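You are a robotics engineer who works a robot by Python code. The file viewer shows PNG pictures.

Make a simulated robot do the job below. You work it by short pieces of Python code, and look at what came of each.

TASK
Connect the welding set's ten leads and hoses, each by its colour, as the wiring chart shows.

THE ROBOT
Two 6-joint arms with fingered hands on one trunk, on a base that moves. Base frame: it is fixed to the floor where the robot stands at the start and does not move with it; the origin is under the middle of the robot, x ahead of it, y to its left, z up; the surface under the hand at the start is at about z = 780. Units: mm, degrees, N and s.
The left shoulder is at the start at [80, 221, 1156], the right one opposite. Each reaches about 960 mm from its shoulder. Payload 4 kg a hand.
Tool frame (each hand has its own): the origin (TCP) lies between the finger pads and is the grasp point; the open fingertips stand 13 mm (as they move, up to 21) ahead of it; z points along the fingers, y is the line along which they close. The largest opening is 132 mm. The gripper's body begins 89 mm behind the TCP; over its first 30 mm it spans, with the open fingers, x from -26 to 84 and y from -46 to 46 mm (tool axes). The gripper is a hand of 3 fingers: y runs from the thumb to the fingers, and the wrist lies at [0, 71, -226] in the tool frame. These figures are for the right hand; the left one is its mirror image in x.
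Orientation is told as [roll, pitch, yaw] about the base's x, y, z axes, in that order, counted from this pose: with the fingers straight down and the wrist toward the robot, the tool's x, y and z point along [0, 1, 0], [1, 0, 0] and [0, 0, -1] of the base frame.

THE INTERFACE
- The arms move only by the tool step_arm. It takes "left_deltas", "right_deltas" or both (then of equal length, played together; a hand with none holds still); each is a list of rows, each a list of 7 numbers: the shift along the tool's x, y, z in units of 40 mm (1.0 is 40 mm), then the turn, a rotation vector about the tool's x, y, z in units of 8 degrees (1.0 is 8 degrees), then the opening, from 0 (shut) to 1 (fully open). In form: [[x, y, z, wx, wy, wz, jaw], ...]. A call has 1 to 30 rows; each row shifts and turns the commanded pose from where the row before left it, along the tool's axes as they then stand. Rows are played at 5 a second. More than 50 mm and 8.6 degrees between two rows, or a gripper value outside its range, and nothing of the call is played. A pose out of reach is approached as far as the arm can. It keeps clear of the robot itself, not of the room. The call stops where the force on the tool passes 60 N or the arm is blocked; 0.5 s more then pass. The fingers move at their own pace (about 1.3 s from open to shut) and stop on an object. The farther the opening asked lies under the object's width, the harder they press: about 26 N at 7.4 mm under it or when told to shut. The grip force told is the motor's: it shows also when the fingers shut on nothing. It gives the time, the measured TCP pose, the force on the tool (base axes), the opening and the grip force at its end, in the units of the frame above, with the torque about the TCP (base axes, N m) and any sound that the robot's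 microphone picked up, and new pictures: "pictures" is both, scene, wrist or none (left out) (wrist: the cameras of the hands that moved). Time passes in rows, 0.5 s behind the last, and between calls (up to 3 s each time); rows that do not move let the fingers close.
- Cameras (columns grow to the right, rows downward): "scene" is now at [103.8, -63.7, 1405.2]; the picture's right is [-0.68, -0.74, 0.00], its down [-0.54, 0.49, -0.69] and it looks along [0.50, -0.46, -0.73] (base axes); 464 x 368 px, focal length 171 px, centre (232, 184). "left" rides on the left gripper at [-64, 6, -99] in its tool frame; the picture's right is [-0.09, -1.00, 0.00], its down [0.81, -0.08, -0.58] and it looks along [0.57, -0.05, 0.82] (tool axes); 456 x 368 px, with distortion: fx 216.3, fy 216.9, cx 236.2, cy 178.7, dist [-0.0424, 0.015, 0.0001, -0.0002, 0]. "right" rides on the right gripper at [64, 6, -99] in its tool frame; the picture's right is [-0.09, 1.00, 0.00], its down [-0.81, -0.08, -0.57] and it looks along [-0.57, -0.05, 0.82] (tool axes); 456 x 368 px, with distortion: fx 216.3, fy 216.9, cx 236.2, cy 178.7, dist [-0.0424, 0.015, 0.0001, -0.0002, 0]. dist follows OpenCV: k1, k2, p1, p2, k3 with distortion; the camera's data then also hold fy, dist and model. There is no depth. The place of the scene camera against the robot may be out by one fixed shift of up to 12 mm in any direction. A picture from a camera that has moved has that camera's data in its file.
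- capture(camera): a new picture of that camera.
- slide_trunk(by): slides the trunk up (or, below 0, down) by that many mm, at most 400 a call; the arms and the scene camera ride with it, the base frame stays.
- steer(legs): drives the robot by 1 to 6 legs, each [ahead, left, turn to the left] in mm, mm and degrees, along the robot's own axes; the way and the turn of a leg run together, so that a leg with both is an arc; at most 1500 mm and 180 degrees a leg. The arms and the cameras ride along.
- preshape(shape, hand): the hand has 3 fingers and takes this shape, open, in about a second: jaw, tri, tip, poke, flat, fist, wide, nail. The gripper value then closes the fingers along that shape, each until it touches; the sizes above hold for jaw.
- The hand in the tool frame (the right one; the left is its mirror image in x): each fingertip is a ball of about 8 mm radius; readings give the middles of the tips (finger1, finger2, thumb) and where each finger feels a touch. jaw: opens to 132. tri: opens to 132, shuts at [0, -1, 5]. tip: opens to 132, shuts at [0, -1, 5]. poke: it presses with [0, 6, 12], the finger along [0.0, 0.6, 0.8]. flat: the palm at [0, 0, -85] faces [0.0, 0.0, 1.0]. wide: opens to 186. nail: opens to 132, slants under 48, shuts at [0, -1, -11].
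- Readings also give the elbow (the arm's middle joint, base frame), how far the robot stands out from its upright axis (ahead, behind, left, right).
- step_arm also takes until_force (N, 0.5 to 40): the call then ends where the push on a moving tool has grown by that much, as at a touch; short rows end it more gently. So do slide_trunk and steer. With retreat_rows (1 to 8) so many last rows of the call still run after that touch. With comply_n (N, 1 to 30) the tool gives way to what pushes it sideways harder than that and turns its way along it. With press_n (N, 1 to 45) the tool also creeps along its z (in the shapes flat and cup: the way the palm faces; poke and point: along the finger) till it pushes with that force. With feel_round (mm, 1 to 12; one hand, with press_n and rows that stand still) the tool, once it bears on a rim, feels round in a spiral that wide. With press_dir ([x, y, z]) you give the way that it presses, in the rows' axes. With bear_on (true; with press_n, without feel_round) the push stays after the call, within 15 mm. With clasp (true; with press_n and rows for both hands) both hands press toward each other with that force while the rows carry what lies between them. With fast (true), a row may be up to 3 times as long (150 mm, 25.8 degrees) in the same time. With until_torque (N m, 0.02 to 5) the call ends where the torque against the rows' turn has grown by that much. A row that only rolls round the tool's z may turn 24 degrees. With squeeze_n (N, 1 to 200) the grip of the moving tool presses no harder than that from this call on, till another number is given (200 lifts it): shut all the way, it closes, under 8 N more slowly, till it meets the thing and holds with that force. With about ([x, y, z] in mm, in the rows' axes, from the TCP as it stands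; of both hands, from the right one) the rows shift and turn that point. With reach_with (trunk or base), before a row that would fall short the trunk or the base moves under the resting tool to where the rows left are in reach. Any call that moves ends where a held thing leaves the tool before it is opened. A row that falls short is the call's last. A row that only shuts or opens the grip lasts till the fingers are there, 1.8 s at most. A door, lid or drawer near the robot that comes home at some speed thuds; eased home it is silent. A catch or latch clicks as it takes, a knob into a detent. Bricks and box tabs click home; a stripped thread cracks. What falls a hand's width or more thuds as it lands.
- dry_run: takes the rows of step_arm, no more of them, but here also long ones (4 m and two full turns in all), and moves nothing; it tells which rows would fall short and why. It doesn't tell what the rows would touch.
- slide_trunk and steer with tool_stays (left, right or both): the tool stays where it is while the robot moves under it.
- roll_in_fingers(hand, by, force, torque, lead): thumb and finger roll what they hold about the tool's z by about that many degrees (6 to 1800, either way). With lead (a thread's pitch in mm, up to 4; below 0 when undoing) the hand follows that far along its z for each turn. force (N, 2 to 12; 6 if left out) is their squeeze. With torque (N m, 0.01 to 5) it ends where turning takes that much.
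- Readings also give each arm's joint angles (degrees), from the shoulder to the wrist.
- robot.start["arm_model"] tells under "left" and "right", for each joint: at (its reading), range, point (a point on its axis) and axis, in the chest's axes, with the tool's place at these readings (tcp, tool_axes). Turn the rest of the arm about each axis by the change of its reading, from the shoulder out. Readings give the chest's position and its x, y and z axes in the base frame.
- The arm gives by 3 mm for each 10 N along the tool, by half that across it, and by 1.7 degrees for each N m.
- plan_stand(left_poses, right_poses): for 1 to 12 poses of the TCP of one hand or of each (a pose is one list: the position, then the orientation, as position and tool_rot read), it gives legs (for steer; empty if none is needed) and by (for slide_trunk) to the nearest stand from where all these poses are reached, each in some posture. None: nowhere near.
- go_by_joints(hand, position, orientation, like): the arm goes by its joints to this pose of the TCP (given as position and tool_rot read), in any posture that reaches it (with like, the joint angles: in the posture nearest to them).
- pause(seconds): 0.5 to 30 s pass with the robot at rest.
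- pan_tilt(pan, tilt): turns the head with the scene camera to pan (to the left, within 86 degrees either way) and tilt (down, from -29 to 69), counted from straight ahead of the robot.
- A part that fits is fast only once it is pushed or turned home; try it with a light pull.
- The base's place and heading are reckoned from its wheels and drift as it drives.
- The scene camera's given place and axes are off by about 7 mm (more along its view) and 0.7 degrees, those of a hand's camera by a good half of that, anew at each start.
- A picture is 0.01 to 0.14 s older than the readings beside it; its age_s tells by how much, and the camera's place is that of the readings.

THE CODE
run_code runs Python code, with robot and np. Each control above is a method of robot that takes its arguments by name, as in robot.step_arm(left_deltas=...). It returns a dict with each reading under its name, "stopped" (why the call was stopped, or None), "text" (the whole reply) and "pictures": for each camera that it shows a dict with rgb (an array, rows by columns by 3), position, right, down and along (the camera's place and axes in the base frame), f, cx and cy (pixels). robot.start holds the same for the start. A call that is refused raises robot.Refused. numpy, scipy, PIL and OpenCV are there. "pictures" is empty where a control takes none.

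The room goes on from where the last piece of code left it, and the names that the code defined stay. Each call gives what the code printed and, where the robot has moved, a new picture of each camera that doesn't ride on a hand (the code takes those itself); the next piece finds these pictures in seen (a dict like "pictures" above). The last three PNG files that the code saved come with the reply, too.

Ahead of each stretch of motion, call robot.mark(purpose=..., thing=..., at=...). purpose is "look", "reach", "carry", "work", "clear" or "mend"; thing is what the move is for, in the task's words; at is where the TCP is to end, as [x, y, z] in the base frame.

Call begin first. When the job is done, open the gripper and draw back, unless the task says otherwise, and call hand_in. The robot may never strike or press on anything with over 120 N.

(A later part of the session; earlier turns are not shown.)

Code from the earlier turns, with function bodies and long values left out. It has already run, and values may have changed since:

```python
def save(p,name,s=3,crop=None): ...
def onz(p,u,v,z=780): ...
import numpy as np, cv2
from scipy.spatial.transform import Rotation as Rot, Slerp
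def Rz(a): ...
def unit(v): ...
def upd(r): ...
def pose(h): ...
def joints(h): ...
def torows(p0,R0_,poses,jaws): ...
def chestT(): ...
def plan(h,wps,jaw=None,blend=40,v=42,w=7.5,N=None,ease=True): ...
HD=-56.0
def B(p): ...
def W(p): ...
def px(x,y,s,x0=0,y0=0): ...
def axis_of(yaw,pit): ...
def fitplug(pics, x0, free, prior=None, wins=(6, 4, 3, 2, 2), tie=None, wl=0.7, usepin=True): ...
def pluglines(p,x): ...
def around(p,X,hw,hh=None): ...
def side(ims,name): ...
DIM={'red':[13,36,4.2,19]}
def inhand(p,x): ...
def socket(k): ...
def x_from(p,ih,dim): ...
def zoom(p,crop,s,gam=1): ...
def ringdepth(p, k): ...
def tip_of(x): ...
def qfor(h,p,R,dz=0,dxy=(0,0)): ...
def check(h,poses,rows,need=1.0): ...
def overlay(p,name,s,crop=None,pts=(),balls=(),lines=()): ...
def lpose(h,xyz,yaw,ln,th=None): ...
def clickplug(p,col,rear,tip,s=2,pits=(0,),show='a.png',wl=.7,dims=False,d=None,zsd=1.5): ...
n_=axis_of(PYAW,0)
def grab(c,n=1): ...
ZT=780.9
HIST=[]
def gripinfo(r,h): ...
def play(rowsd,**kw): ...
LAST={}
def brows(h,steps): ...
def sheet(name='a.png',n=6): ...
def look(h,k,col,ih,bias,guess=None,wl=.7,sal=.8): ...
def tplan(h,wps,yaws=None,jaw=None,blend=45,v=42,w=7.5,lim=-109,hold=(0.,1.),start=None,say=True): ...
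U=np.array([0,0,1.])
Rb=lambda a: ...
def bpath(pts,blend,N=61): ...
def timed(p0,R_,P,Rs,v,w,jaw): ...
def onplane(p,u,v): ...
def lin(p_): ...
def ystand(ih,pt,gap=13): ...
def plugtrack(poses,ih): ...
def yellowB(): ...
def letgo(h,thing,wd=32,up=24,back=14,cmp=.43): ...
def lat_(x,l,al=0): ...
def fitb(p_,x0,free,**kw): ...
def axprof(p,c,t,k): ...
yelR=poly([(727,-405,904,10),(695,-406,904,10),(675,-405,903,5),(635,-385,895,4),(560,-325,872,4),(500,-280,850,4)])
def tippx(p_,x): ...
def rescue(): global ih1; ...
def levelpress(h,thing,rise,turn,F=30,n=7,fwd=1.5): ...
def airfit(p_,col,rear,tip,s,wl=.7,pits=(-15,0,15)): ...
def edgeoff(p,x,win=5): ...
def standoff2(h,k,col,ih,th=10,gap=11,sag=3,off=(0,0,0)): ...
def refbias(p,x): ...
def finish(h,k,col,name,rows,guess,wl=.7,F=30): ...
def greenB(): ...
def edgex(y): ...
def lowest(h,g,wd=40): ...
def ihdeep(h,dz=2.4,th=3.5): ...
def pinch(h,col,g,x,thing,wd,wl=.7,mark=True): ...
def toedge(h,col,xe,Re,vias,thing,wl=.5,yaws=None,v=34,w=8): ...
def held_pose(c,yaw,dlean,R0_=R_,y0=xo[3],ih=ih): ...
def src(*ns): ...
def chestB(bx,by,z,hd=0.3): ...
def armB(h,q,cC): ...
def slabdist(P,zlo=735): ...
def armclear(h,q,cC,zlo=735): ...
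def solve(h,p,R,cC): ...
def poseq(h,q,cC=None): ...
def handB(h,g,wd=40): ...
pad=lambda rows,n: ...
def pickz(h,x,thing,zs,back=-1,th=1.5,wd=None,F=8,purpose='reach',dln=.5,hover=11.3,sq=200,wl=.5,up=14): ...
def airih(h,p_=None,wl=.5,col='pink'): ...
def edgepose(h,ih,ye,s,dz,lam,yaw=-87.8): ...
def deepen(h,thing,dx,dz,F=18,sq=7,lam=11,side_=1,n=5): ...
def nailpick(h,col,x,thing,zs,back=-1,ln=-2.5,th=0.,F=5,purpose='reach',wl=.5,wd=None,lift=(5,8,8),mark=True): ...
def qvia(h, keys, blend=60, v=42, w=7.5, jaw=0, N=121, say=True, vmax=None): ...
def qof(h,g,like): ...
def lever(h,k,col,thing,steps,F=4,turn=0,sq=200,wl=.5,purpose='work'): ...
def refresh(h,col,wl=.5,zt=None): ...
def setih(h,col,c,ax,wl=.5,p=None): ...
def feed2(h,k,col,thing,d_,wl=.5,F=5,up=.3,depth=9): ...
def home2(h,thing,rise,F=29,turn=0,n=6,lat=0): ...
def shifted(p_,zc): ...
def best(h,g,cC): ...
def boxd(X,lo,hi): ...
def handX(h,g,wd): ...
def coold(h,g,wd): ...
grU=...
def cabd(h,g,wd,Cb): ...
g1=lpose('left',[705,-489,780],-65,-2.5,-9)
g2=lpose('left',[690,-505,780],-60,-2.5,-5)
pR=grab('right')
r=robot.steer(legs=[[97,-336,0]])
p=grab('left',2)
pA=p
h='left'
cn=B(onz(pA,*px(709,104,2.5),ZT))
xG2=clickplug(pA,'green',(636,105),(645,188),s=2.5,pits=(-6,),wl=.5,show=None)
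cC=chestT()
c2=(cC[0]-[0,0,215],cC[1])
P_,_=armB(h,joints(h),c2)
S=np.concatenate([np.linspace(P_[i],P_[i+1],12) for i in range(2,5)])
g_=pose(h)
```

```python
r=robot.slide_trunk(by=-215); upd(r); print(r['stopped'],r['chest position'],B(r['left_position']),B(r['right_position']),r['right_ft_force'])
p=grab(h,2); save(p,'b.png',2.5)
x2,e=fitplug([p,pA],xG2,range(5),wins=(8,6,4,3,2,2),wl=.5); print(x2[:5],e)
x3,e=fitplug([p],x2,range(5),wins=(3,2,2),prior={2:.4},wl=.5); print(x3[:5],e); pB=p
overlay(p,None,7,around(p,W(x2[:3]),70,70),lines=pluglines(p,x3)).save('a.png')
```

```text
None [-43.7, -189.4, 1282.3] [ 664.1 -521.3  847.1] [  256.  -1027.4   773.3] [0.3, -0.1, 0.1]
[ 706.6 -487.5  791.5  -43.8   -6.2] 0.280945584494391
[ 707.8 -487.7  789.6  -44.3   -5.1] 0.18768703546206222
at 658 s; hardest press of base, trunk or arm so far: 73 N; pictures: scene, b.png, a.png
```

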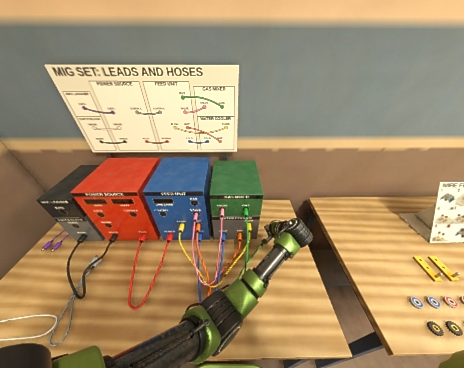

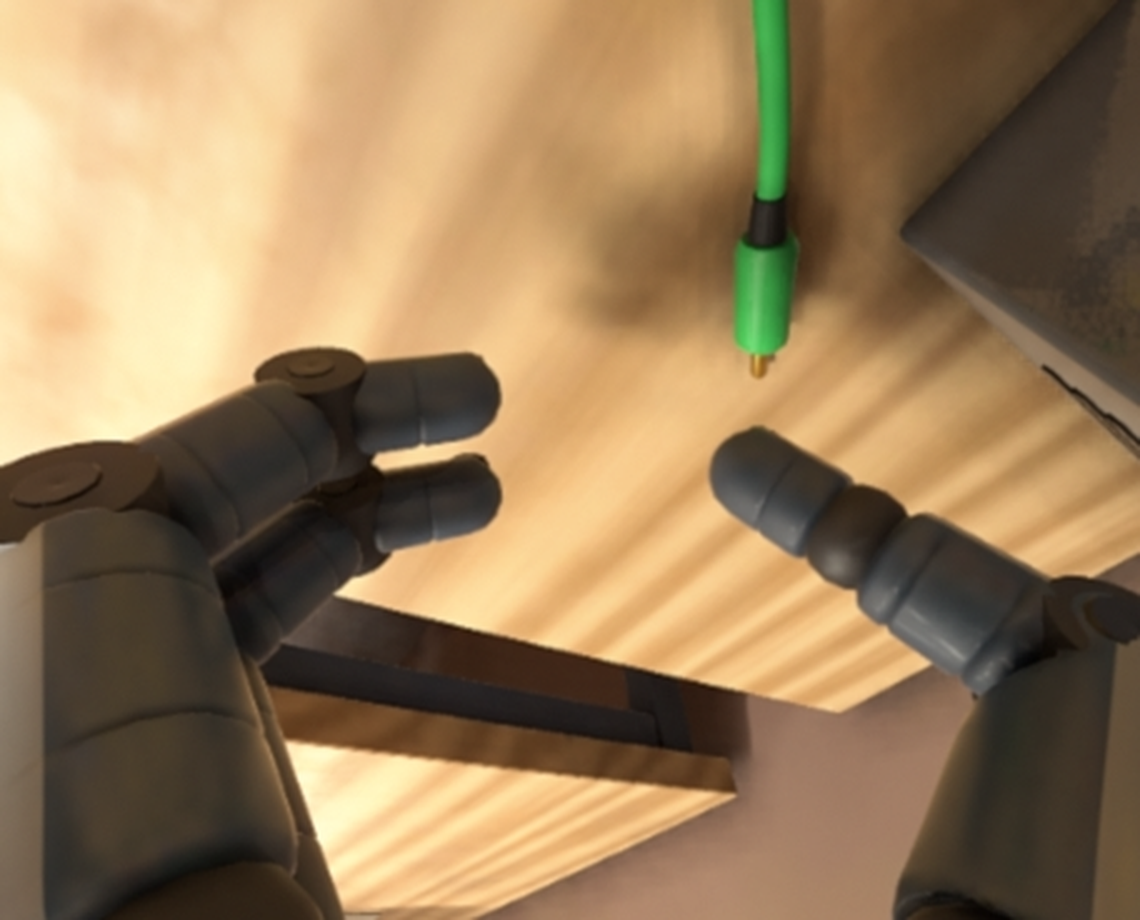

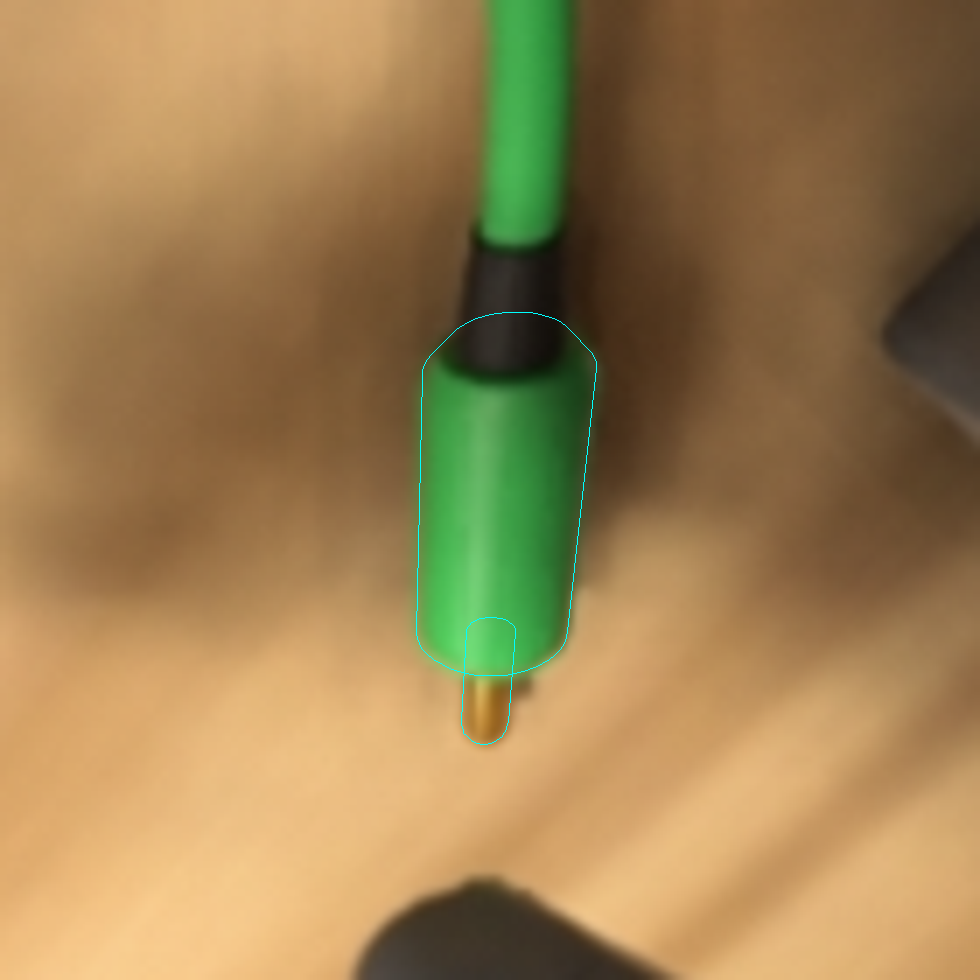

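```python
cn=B(onz(pB,*px(902,235,2.5),ZT)); print('corner',cn); DC=cn-[732,-451,ZT]
xG=x2.copy(); xG[:5]=.5*(x2[:5]+x3[:5])
def thumbpose(h,F,yaw,wd,th,ln,clear):
    sg=1 if h=='right' else -1; R=lpose(h,[0,0,0],yaw,ln,th)[1]; w=wd/2+8.4
    Tn=np.array([[12*sg,w-.6,-2.9],[-12*sg,w-.6,-2.9],[0,-w+2,-1.]])@R.T; tc=R@np.array([0,-w-.3,-12.2]); p_=W([F[0],F[1],0])-tc; p_[2]=ZT+clear-Tn[:,2].min(); return p_,R
lt=lambda yaw:np.array([-np.sin(np.radians(yaw)),np.cos(np.radians(yaw))]); fw=lambda yaw:np.array([np.cos(np.radians(yaw)),np.sin(np.radians(yaw))])
F0=xG[:2]+lt(-44)*(8.3+8+3)+fw(-44)*2
ga=thumbpose(h,F0,-65,32,-5,-2.5,2.); F1=F0-lt(-48)*36-fw(-48)*2; gb=thumbpose(h,F1,-57,23,-2,-2.5,1.8)
off=lambda g_:(g_[0]-Rz(HD)@DC,g_[1])
print(B(ga[0]),B(gb[0]),coold(h,off(ga),32),cabd(h,off(ga),32,yelR),qfor(h,*ga)[0],qfor(h,*gb)[0])
X=np.array([B(ga[0]+ga[1]@np.array(t)) for t in [[-12,23.8,-11],[12,23.8,-11],[0,-24.7,-12]]]); print(X.round(1),[(round(float((t[:2]-xG[:2])@fw(-44)),1),round(float((t[:2]-xG[:2])@lt(-44)),1)) for t in X])
poses,rows=plan(h,[(ga[0]+26*U+Rz(HD)@np.r_[-6,-10,0],ga[1]),(ga[0]+14*U,ga[1]),ga],jaw=32/132,v=18,w=5,blend=8); check(h,poses,rows,.5)
print([(coold(h,off(g_),34)[0],cabd(h,off(g_),34,yelR)[0]) for g_ in poses])
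```

```text
corner [ 736.9 -452.4  780.9]
[ 699.7 -484.4  782.1] [ 677.3 -508.1  781.1] (-3.2, 47) (5.6, 58) 35.8 30.9
[[ 673.1 -484.7  793.1]
 [ 683.3 -506.3  791. ]
 [ 722.1 -475.1  795.1]] [(-26.6, -21.6), (-4.3, -30.1), (2.0, 19.3)]
left margin 27.3 end q [ -43.   44.   47.  -41.  -79. -110.]
[(23.4, 55.7), (15.5, 44.2), (10.6, 31.3), (7.8, 21.1), (-0.7, 7.9), (-3.5, 4.4), (-3.5, 5.6)]
at 658 s; hardest press of base, trunk or arm so far: 73 N; pictures: scene
```

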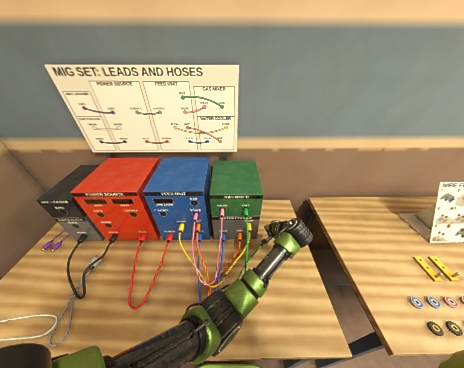

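```python
F0=xG[:2]+lt(-44)*(8.3+8+2.5)+fw(-44)*10
ga=thumbpose(h,F0,-67,31,-8,-3.5,2.); F1=xG[:2]+lt(-44)*16.3-lt(-48)*33+fw(-48)*1; gb=thumbpose(h,F1,-56,23,-2.5,-2.5,1.8)
X=np.array([B(ga[0]+ga[1]@np.array(t)) for t in [[-12,23.3,-11],[12,23.3,-11],[0,-24.2,-12]]]); print(X.round(1),[(round(float((t[:2]-xG[:2])@fw(-44)),1),round(float((t[:2]-xG[:2])@lt(-44)),1)) for t in X])
poses,rows=plan(h,[(ga[0]+28*U+Rz(HD)@np.r_[-6,-10,0],ga[1]),(ga[0]+15*U,ga[1]),ga],jaw=31/132,v=18,w=5,blend=8); check(h,poses,rows,.5)
cl=[(coold(h,off(g_),32)[0],cabd(h,off(g_),32,yelR)[0]) for g_ in poses]; print(cl); assert np.min(cl)>4
robot.mark(purpose='reach',thing='loose green plug',at=ga[0].round().tolist())
r=play({h:rows}); gripinfo(r,h); p1=grab(h)
assert np.linalg.norm(r[h+'_ft_force'])<2.5
p0,R_=pose(h); S=Slerp([0,1],Rot.from_matrix([R_,gb[1]])); ts=[.15,.4,.65,.88,1]
ps=[]
for t in ts:
    Rt=S(t).as_matrix(); wd=31-8*t; ps.append((p0+(gb[0]-p0)*t,Rt))
rows=torows(p0,R_,ps,[(31-8*t)/132 for t in ts])
robot.mark(purpose='work',thing='loose green plug, swept clear of the cooler',at=gb[0].round().tolist())
r=play({h:rows}); gripinfo(r,h); p=grab(h,2); side([zoom(p1,(160,90,310,240),4.5),zoom(p,(160,90,310,240),4.5)],'a.png')
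```

```text
[[ 679.1 -488.5  794.2]
 [ 688.6 -510.3  790.9]
 [ 727.5 -481.   796.5]] [(-19.6, -20.2), (2.3, -29.3), (10.0, 18.8)]
left margin 27.4 end q [ -44.   47.   40.  -43.  -77. -110.]
[(24.6, 57.3), (19.1, 45.9), (17.3, 34.3), (16.7, 27.5), (8.4, 14.2), (6.0, 10.2), (6.0, 10.8)]
t 660.7 stopped: None {}
  left [164.4, -780.9, 782.6] [-7.8, 3.3, 147.0] F [-0.1, 0.0, -0.7] M [-0.03, 0.0, -0.02] w 31.3 g 0.0 q [ -43.9   47.    40.8  -43.2  -78.  -110.6]
  >> left joints allow a turn about the tool's z of: [50.0, -20.0]
  >> hardest press of base, trunk or arm so far: 73 N
  >> stops so far: 2
  t 660.7 width 31.3 tips [[-12.0, 22.8, -12.2], [12.2, 22.5, -10.4], [-0.3, -24.4, -11.6]] touch None F [-0.1 -0.1 -0.7] M [-2. -2. -2.]
t 662.2 stopped: None {}
  left [136.7, -768.4, 781.2] [-2.7, 2.8, 158.1] F [-0.1, 0.0, 0.4] M [-0.02, 0.01, 0.01] w 22.8 g 0.1 q [-46.1  44.5  45.7 -42.5 -85.1 -99.4]
  >> left joints allow a turn about the tool's z of: [60.0, -20.0]
  >> hardest press of base, trunk or arm so far: 73 N
  >> stops so far: 2
  t 662.2 width 22.8 tips [[-11.6, 19.6, -11.2], [11.9, 19.1, -11.0], [0.0, -23.0, -10.3]] touch None F [-0.1 -0.1  0.4] M [-2. -1.  1.]
at 663 s; hardest press of base, trunk or arm so far: 73 N; pictures: scene, a.png
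```

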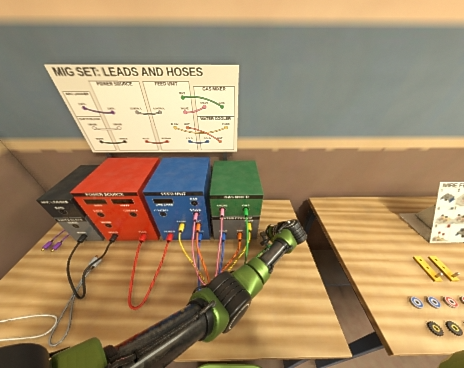

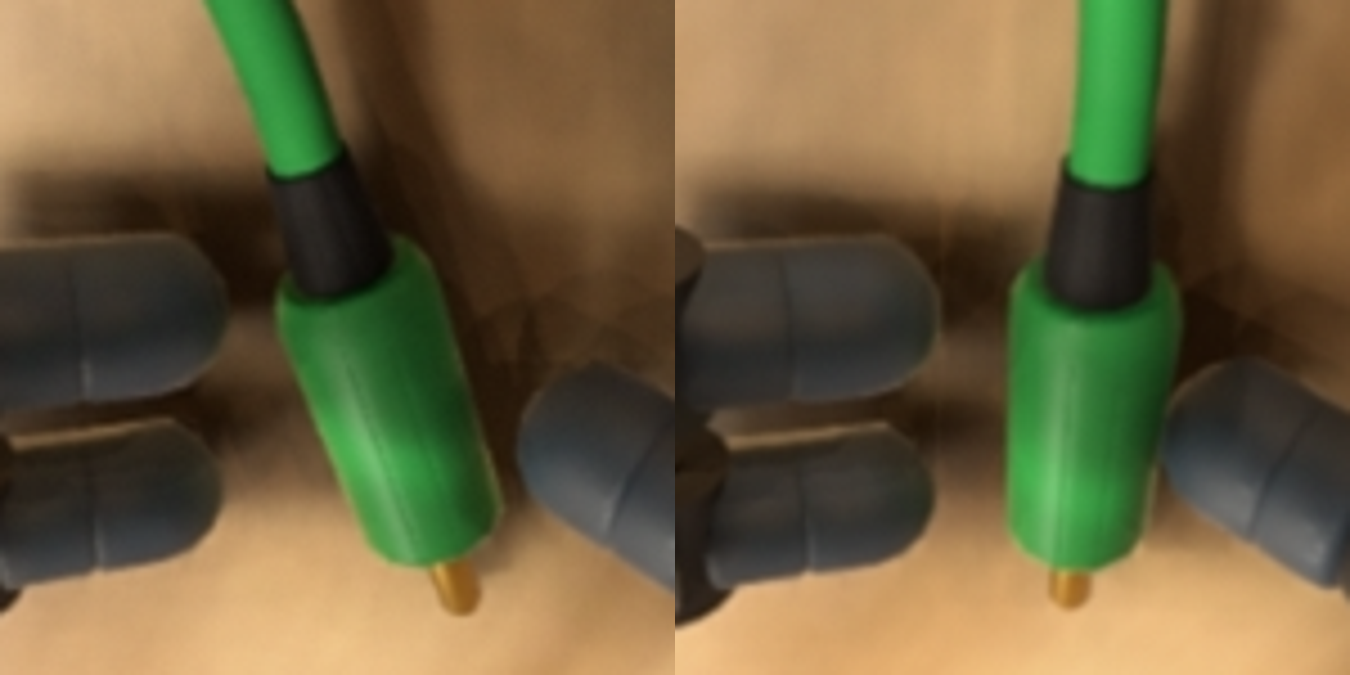

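```python
x0=x_from(p,(np.array([0,-6.,-10]),unit(np.array([1,0,.05]))),DIM['green']); print(x0[:5])
x4,e=fitplug([p],x0,[0,1,3],wins=(8,6,4,3,2),wl=.5); x4,e=fitplug([p],x4,range(5),wins=(3,2,2),prior={2:.4},wl=.5); print(x4[:5],e,inhand(p,x4)[0],inhand(p,x4)[1]*100)
overlay(p,None,7,around(p,W(x4[:3]),70,60),lines=pluglines(p,x4)).save('a.png'); print(B(pose(h)[0]))
```

```text
[ 683.4 -505.6  791.5  -55.5   -5.6]
[ 681.4 -503.5  791.8  -51.4   -8.5] 0.1654214156122542 [ -2.8  -5.5 -10.2] [99.2 -6.8 10.5]
[ 678.6 -508.3  781.2]
at 663 s; hardest press of base, trunk or arm so far: 73 N; pictures: a.png
```

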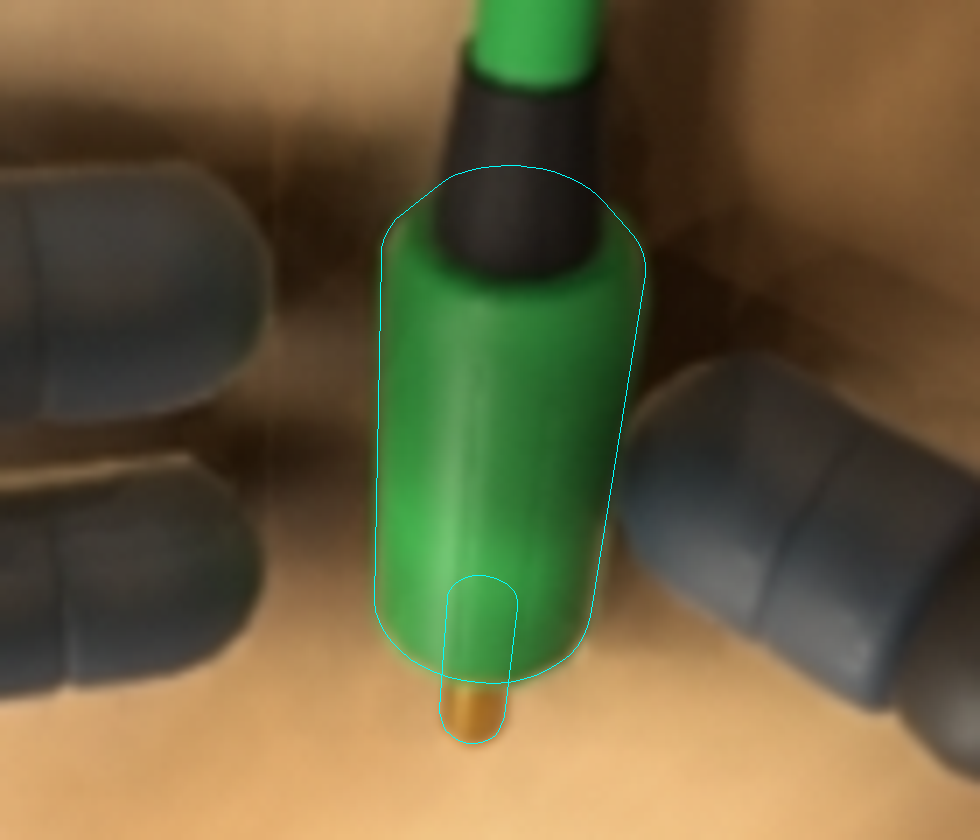

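```python
p0,R_=pose(h); g=(p0-2.4*axis_of(x4[3],0)-U*1.1+Rz(HD)@np.r_[lt(-53)*1.0,0],Rz(2.5)@R_)
rows=torows(p0,R_,[g],[19/132])+[[0]*7]*2
robot.mark(purpose='reach',thing='loose green plug',at=g[0].round().tolist())
r=play({h:rows},squeeze_n=200); gripinfo(r,h)
LAST.clear(); LAST['pics']=[]; ih=setih(h,'green',(-.5,-1,-11.5),(1,-.02,.1)); sheet()
```

```text
t 664.1 stopped: None {}
  left [137.3, -766.7, 781.3] [-2.7, 2.7, 160.6] F [-0.1, -0.2, -0.2] M [0.01, -0.02, 0.03] w 12.8 g 25.9 q [-46.   44.8  45.  -42.6 -86.5 -97.4]
  >> left_mean force: [0.18, 0.34, 0.59]
  >> left_touch: [[-11.7, 8.5, -12.1], [11.7, 8.0, -11.7], [0.1, -8.2, -13.4]]
  >> right_mean force: [-0.15, -0.17, 0.06]
  >> left joints allow a turn about the tool's z of: [70.0, -20.0]
  >> hardest press of base, trunk or arm so far: 73 N
  >> stops so far: 2
  t 664.1 width 12.8 tips [[-11.8, 13.9, -10.9], [12.0, 14.2, -10.8], [0.1, -12.8, -13.8]] touch [[-11.7, 8.5, -12.1], [11.7, 8.0, -11.7], [0.1, -8.2, -13.4]] F [ 0.1 -0.2 -0.2] M [ 2. -0.  3.]
  bias [4.4 1.2]
  in hand [ -1.3  -0.7 -13.9] [99.4 -3.9 10. ] 0.20
at 664 s; hardest press of base, trunk or arm so far: 73 N; pictures: scene, a.png
```

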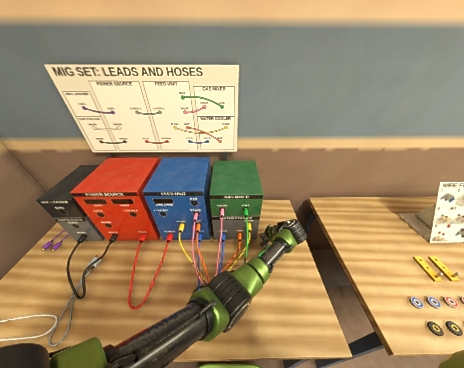

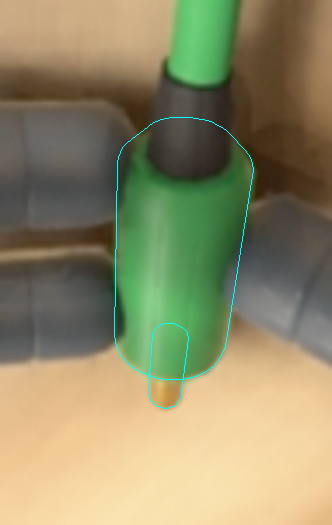

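```python
robot.mark(purpose='carry',thing='green plug to feed unit GAS',at=W(socket('fGAS')).round().tolist())
p0,R_=pose(h); rows=brows(h,[(-3,-3,8,0),(-10,-9,12,0)]); r=play({h:rows}); assert not r['stopped']
g_=pose(h); print([(coold(h,off((g_[0]+U*d,g_[1])),17)[0],cabd(h,off((g_[0]+U*d,g_[1])),17,grU)[0],cabd(h,off((g_[0]+U*d,g_[1])),17,yelR)[0]) for d in (0,30,60,100,150)])
r=robot.slide_trunk(by=292); upd(r); print(r['stopped'],r['chest position'],r['trunk travel left (down, up)']); gripinfo(r,h)
x,ih1,e=airih(h,col='green')
st,ihg=standoff2(h,'fGAS','green',ih1,th=8,gap=12,sag=0,off=(4,-4,-1))
pos,rows=tplan(h,[(W([625,-400,1105]),None),(W([625,-230,1085]),None),(st[0]-26*n_+5*U,None),st],jaw=0,blend=[60,50,20],v=34,w=6.5,lim=-110,hold=(0,.85)); check(h,pos,rows,.5)
print(np.array([B(p_) for p_,_ in pos]).round().T); t=robot.dry_run(right_deltas=None,left_deltas=rows)['text'] if False else robot.dry_run(left_deltas=rows)['text']; print(t[:100]); sheet(n=2)
```

```text
t 665.0 stopped: None {}
  left [119.5, -761.4, 799.8] [-2.7, 2.7, 160.6] F [0.2, -0.9, 0.0] M [0.02, 0.04, -0.02] w 12.6 g 25.8 q [-47.6  44.2  49.3 -42.7 -90.3 -98.7]
  >> left_touch: [[-12.4, 8.9, -12.1], [10.8, 7.6, -12.1], [0.1, -7.3, -12.6]]
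  >> left joints allow a turn about the tool's z of: [70.0, -30.0]
  >> hardest press of base, trunk or arm so far: 73 N
  >> stops so far: 2
[(28.7, 74.8, 60.7), (28.7, 61.5, 58.6), (28.7, 55.0, 55.4), (28.7, 59.0, 68.0), (28.7, 73.7, 95.0)]
None [-45.0, -189.6, 1573.2] [-825.0, 15.0]
  t 669.3 width 11.7 tips [[-11.8, 13.9, -10.9], [11.9, 13.1, -12.3], [0.2, -14.6, -12.4]] touch [[-12.5, 8.9, -10.9], [10.9, 8.4, -12.1], [-0.3, -7.9, -12.0]] F [ 0.7  0.6 -1. ] M [-3. -6. -2.]
  held [ 665.2 -518.6 1105.1  -50.6   -4.4] err 0.31 tip [ 686.4 -544.4 1102.5] in hand [ -0.8  -1.5 -13.3] dpitch 3.9 res [ 0.   0.   0.1 -0.3  0.2]
  max tilt 8 left margin 5.9 end q [ -16.   18.   82.  -42. -101.  -80.]
[[ 660.  650.  640.  632.  627.  625.  625.  625.  626.  629.  638.  649.  668.  681.]
 [-504. -474. -444. -413. -382. -352. -324. -294. -263. -233. -207. -185. -173. -173.]
 [1093. 1097. 1100. 1102. 1101. 1099. 1096. 1093. 1088. 1079. 1063. 1043. 1030. 1028.]]
every row is in reach
left fingertips at the last pose, as now bent (base frame): [[397.0, -579.0, 1
at 669 s; hardest press of base, trunk or arm so far: 73 N; pictures: scene, a.png
```

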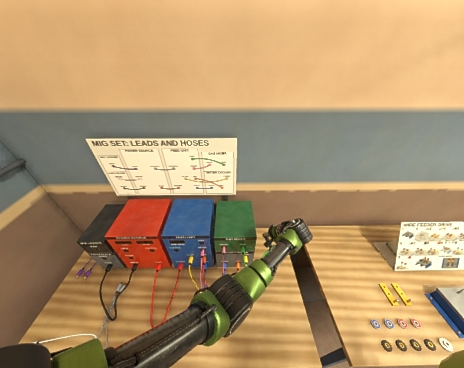

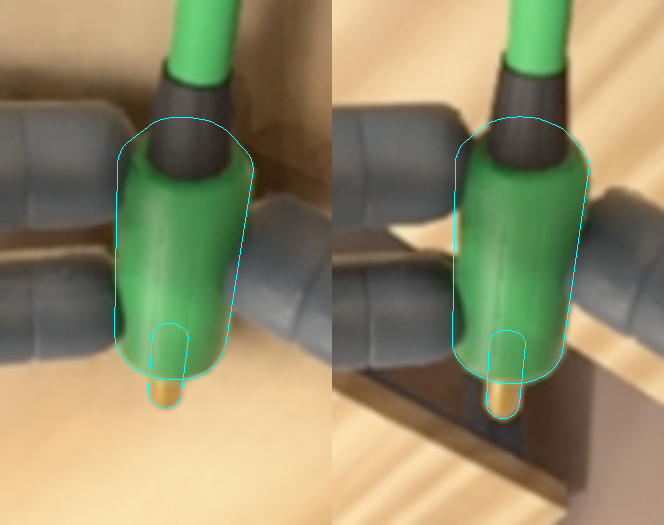

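```python
robot.mark(purpose='carry',thing='green plug to feed unit GAS',at=st[0].round().tolist())
r=play({h:rows}); gripinfo(r,h)
if not r['stopped']:
    p,x,ih1,sc,dB,ok=look(h,'fGAS','green',LAST['ih'],LAST['bias'],ihg,.5); print(ok)
    xf,e=fitplug([p],x,range(5),wins=(3,2,2),wl=.5); print(inhand(p,xf),e,sc-tip_of(xf))
    overlay(p,None,7,(185,135,290,275),lines=LAST['pics'][-1][1]).save('a.png')
```

```text
t 672.7 stopped: None {}
  left [416.5, -582.6, 1027.3] [7.6, 0.2, -146.3] F [-0.5, -0.4, -0.5] M [-0.02, 0.03, 0.05] w 11.6 g 26.3 q [ -16.1   17.5   83.1  -41.7 -102.   -80.4]
  >> left_touch: [[-12.4, 9.3, -11.1], [11.8, 7.2, -11.5], [-0.1, -8.5, -12.0]]
  >> left joints allow a turn about the tool's z of: [90.0, -20.0]
  >> hardest press of base, trunk or arm so far: 73 N
  >> stops so far: 2
  t 672.7 width 11.6 tips [[-11.8, 13.9, -10.9], [11.7, 12.5, -11.5], [0.2, -14.6, -12.4]] touch [[-12.4, 9.3, -11.1], [11.8, 7.2, -11.5], [-0.1, -8.5, -12.0]] F [ 0.1 -0.6 -0.5] M [-4.  0.  5.]
  held [ 677.4 -170.2 1041.3    2.4   10.1] err 0.31 tip [ 710.4 -168.8 1047.1] in hand [ -1.2  -1.5 -14.2] dpitch 8.0 res [-0.   0.   0.1 -0.5  0.4]
  socket [ 721.3 -169.7 1044.9] ring err 0.10 n 81 to go [10.9 -1.  -2.3]
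True
(array([  0.1,  -1.8, -12.2]), array([ 1. , -0. , -0.1])) 0.23371776024403784 [ 9.4 -1.2 -1.3]
at 673 s; hardest press of base, trunk or arm so far: 73 N; pictures: scene, a.png
```

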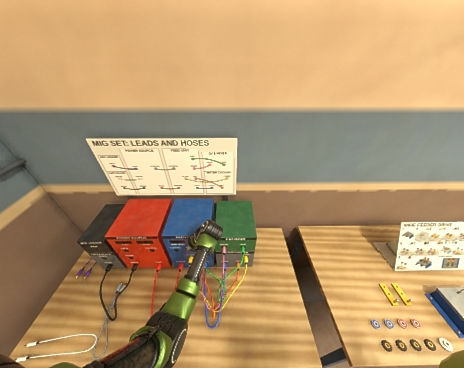

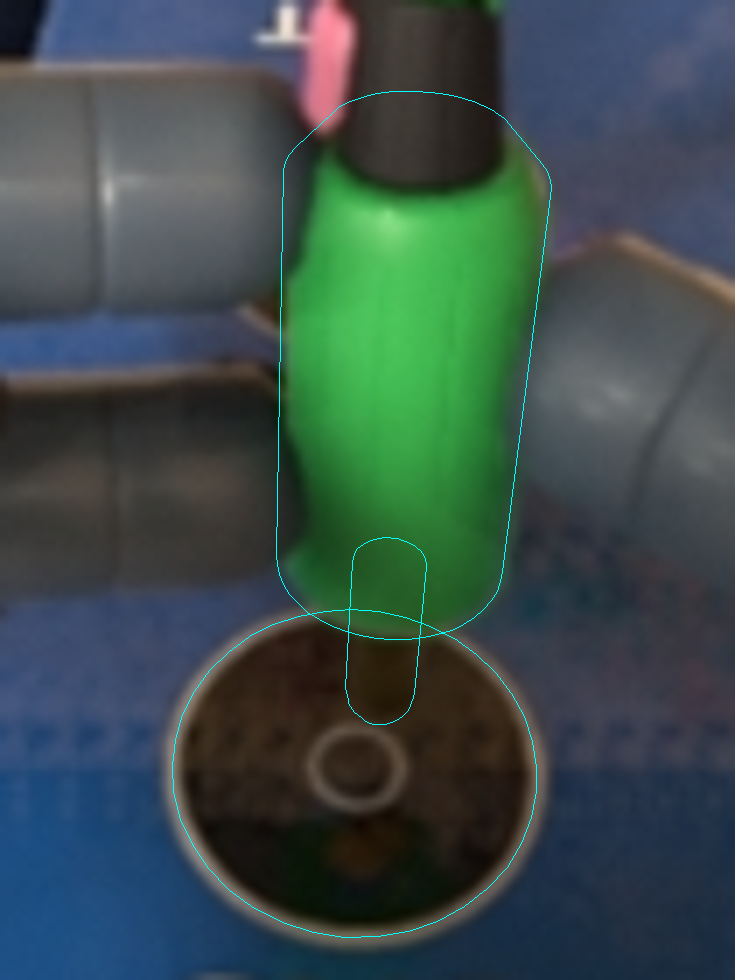

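```python
r,o=feed2(h,'fGAS','green','green plug into feed unit GAS',.35*dB+.65*(sc-tip_of(xf)),up=0)
```

```text
t 675.1 stopped: stopped in row 4 (left hand): the force on the tool changed by as much as was asked; the commanded pose now lies on the row's line, as far along as the tool got {}
  left [419.8, -590.7, 1025.3] [8.0, 0.4, -146.3] F [-0.9, 0.3, 0.9] M [-0.04, -0.01, 0.11] w 11.9 g 25.4 q [ -16.1   19.    80.6  -41.6 -101.1  -79.7]
  >> left_touch: [[-11.3, 9.3, -12.0], [11.2, 6.8, -11.3], [-0.2, -9.6, -13.1]]
  >> left joints allow a turn about the tool's z of: [90.0, -20.0]
  >> hardest press of base, trunk or arm so far: 73 N
  >> stops so far: 2
  >> stopped in row 4 (left hand): the force on the tool changed by as much as was asked; the commanded pose now lies on the row's line, as far along as the tool got
  went [ 9.2 -1.9 -2.1] F [-0.8 -0.6  0.9] M [-1.4 -3.9 11. ]
  t 675.1 width 11.9 tips [[-11.8, 14.5, -12.3], [11.7, 12.5, -11.5], [0.2, -14.6, -12.4]] touch [[-11.3, 9.3, -12.0], [11.2, 6.8, -11.3], [-0.2, -9.6, -13.1]] F [-0.8 -0.6  0.9] M [-1. -4. 11.]
  held [ 686.1 -172.4 1039.8    3.4   12.2] err 0.54 tip [ 718.8 -170.5 1046.9] in hand [ -1.2  -1.5 -14.6] dpitch 10.0 res [-0.   0.   0.1 -0.6  0.6]
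  socket [ 720.3 -170.  1044.7] ring err 0.10 n 72 to go [ 1.6  0.5 -2.1]
at 676 s; hardest press of base, trunk or arm so far: 73 N; pictures: scene, a.png
```

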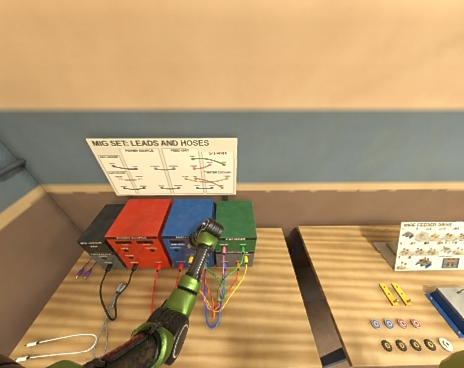

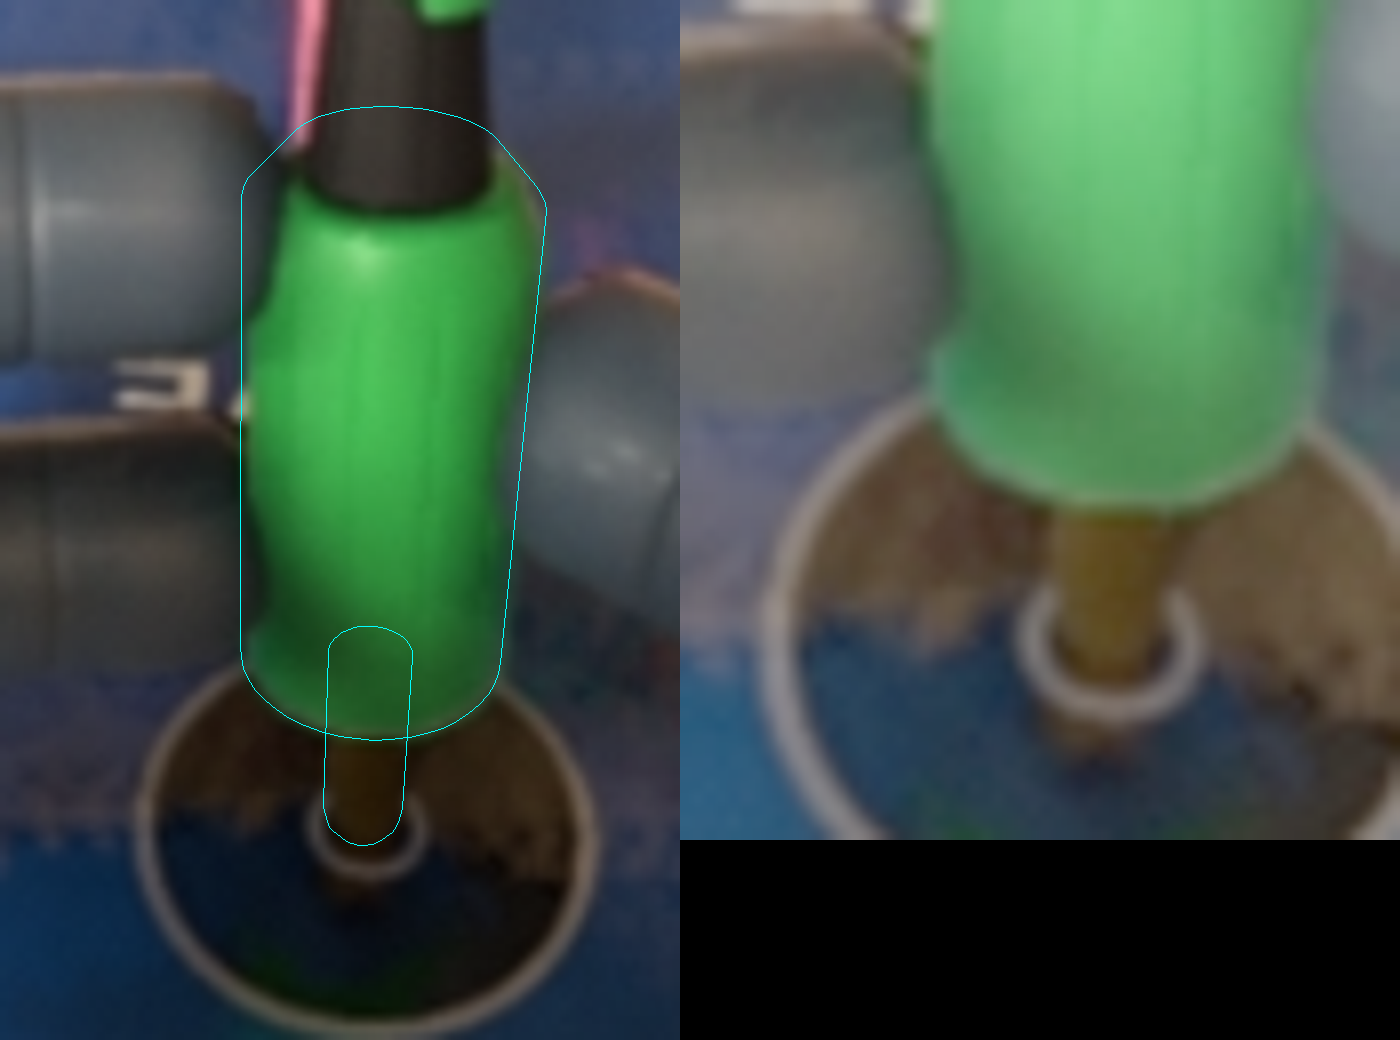

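```python
r,o=lever(h,'fGAS','green','green plug into feed unit GAS',[(1,.3,1),(1,.3,1.5),(1,0,1.5)],F=7,turn=-1)
p=LAST['pics'][-1][0]; side([overlay(p,None,8,(195,135,280,265),lines=LAST['pics'][-1][1][:2]),zoom(p,(205,185,265,255),12,.55)],'a.png')
```

```text
t 677.3 stopped: None {}
  left [422.8, -592.3, 1027.9] [7.0, 0.4, -146.2] F [-6.7, 5.2, -3.1] M [-0.06, -0.07, 0.09] w 11.9 g 25.6 q [ -15.8   20.2   79.3  -41.5 -101.4  -80.3]
  >> left_touch: [[-11.1, 9.0, -11.7], [12.0, 7.4, -12.5], [0.6, -8.8, -13.6]]
  >> left joints allow a turn about the tool's z of: [90.0, -20.0]
  >> hardest press of base, trunk or arm so far: 73 N
  >> stops so far: 2
  t 677.3 width 11.9 tips [[-11.8, 14.5, -12.3], [11.7, 12.5, -11.5], [0.2, -14.6, -12.4]] touch [[-11.1, 9.0, -11.7], [12.0, 7.4, -12.5], [0.6, -8.8, -13.6]] F [-8.1 -2.6 -3.1] M [ 2. -9.  9.]
  went [3.5 1.9 2.3] None
  held [ 689.4 -170.7 1042.5    3.2   10.5] err 0.55 tip [ 722.3 -168.8 1048.6] in hand [ -1.2  -1.4 -14.4] dpitch 9.1 res [-0.   0.   0.1 -0.6  0.5]
  socket [ 720.4 -168.6 1045.1] ring err 0.09 n 67 to go [-2.   0.2 -3.5]
at 677 s; hardest press of base, trunk or arm so far: 73 N; pictures: scene, a.png
```

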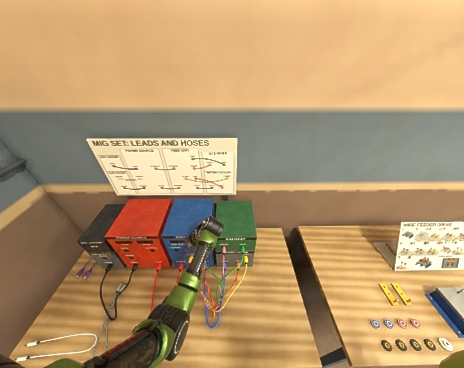

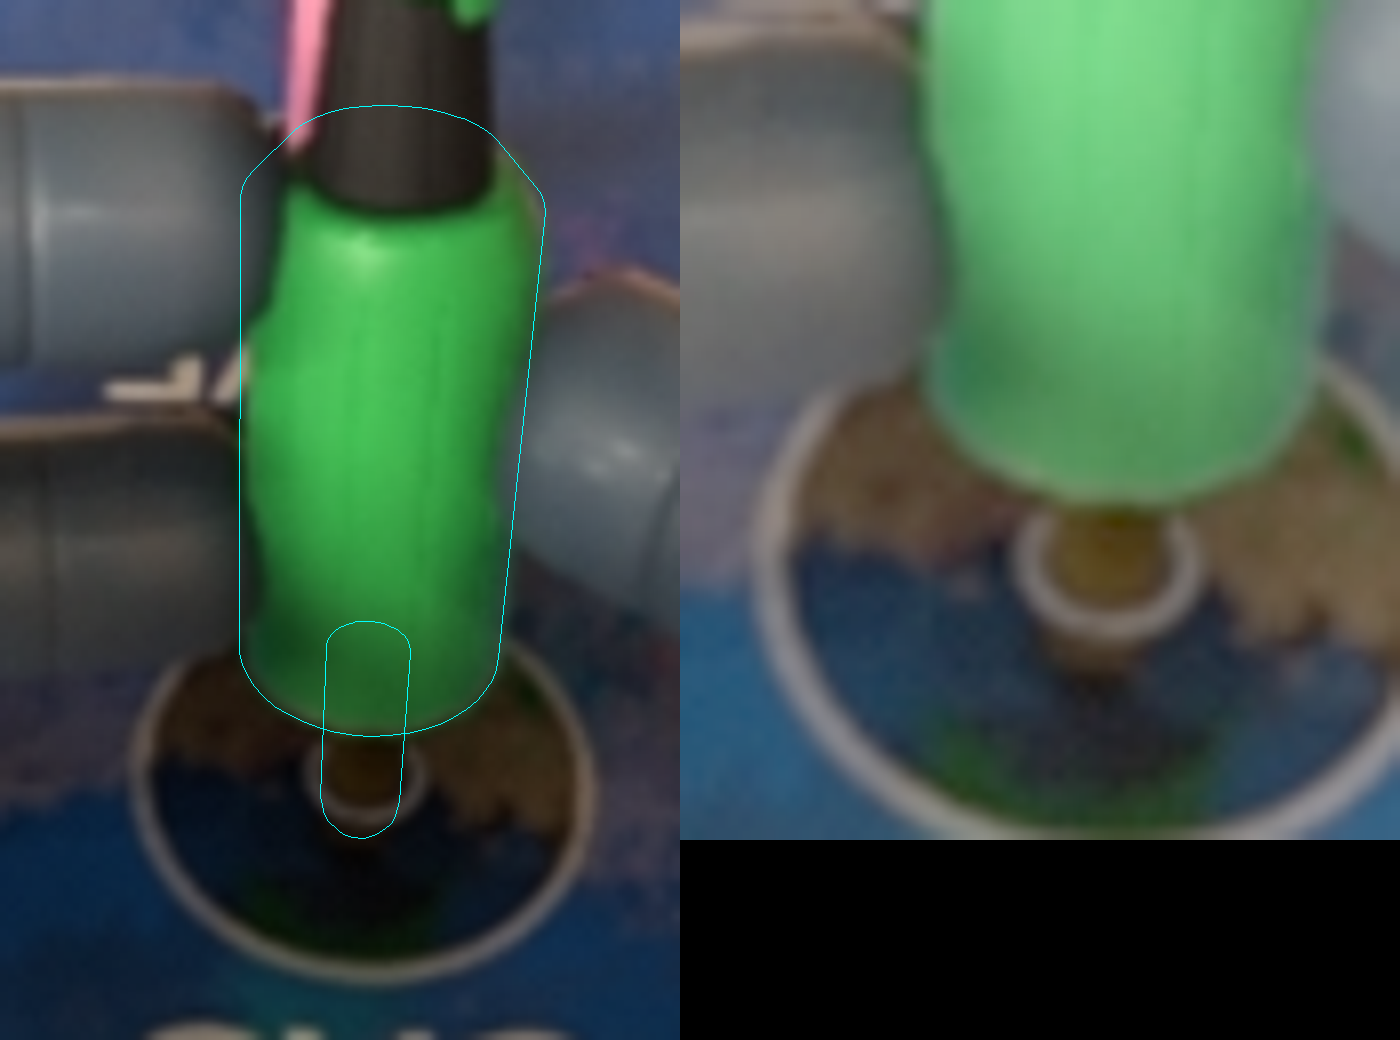

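```python
r=home2(h,'green plug into feed unit GAS',1.0,lat=-.8,n=8,F=30)
```

```text
t 679.4 stopped: None {}
  left [423.9, -596.9, 1030.2] [6.9, 0.4, -146.2] F [-16.7, 23.0, -1.7] M [-0.27, -0.11, 0.09] w 12.0 g 25.7 q [ -15.5   21.7   76.9  -41.4 -101.   -80.1]
  >> left_mean force: [-14.27, 18.9, -2.02]
  >> left_touch: [[-12.3, 9.5, -11.5], [11.5, 6.5, -12.6], [-0.1, -8.1, -13.2]]
  >> right_mean force: [-0.09, 0.05, -0.04]
  >> left joints allow a turn about the tool's z of: [90.0, -30.0]
  >> hardest press of base, trunk or arm so far: 73 N
  >> stops so far: 2
  t 679.4 width 12.0 tips [[-11.8, 14.5, -12.3], [11.8, 12.8, -11.5], [0.4, -14.1, -13.2]] touch [[-12.3, 9.5, -11.5], [11.5, 6.5, -12.6], [-0.1, -8.1, -13.2]] F [-28.4  -1.   -1.7] M [ -6. -29.   9.]
  went [ 4.7 -1.6  1.8] None
at 679 s; hardest press of base, trunk or arm so far: 73 N; pictures: scene, a.png
```

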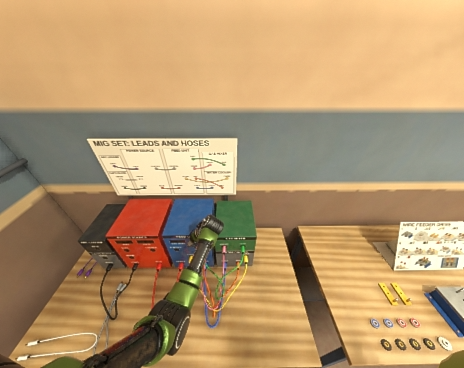

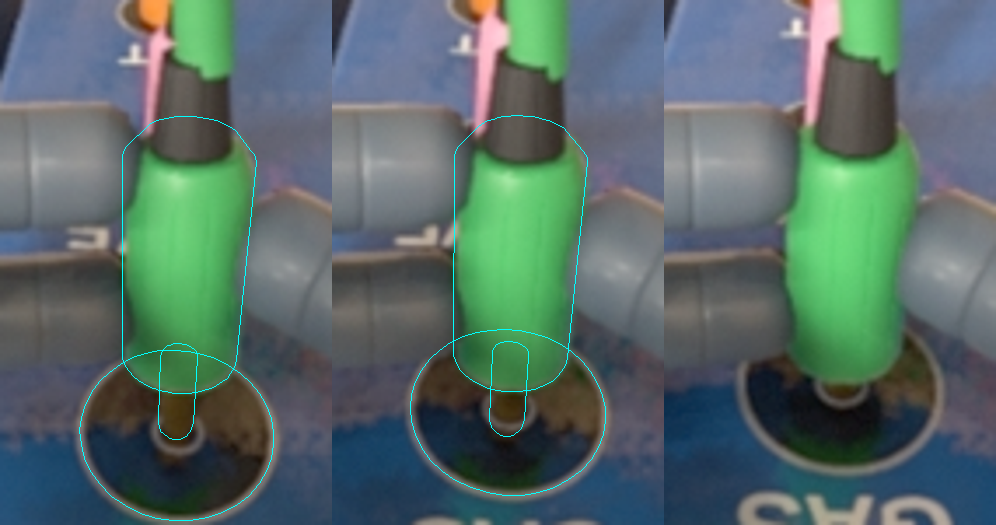

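```python
p=grab(h,2); save(p,'a.png',2.5)
x0=x_from(p,(np.array([0,-1.5,-12.3]),unit(np.array([1,-.02,0.]))),DIM['green']); xf,e=fitplug([p],x0,range(5),wins=(4,3,2,2),prior={2:.15},wl=.5); sc,f=ringdepth(p,'fGAS'); print(xf[:5],e,inhand(p,xf),sc,sc-tip_of(xf),B(pose(h)[0]))
overlay(p,None,8,(195,135,290,265),lines=pluglines(p,xf)).save('b.png'); pS=grab('scene',2); zoom(pS,(160,200,290,345),7).save('c.png')
for r_,kw in HIST[-6:]: print(r_['time'],(Rz(-HD)@np.array(r_['left_ft_force'])).round(1),(Rz(-HD)@np.array(r_['left_moment'])*100).round(0))
```

```text
[ 694.1 -171.8 1044.     4.1   -0. ] 0.37272067262170605 (array([ -1.5,  -1.3, -14.9]), array([ 1. , -0.1,  0.1])) [ 720.5 -169.9 1044.8] [-7.  -0.5  0.8] [ 697.3 -173.  1029.3]
664.1 [ 0.1 -0.2 -0.2] [ 2. -0.  3.]
665.0 [ 0.9 -0.3  0. ] [-2.  4. -2.]
672.7 [ 0.1 -0.6 -0.5] [-4.  0.  5.]
675.1 [-0.8 -0.6  0.9] [-1. -4. 11.]
677.3 [-8.1 -2.6 -3.1] [ 2. -9.  9.]
679.4 [-28.4  -1.   -1.7] [ -6. -29.   9.]
at 679 s; hardest press of base, trunk or arm so far: 73 N; pictures: a.png, b.png, c.png
```

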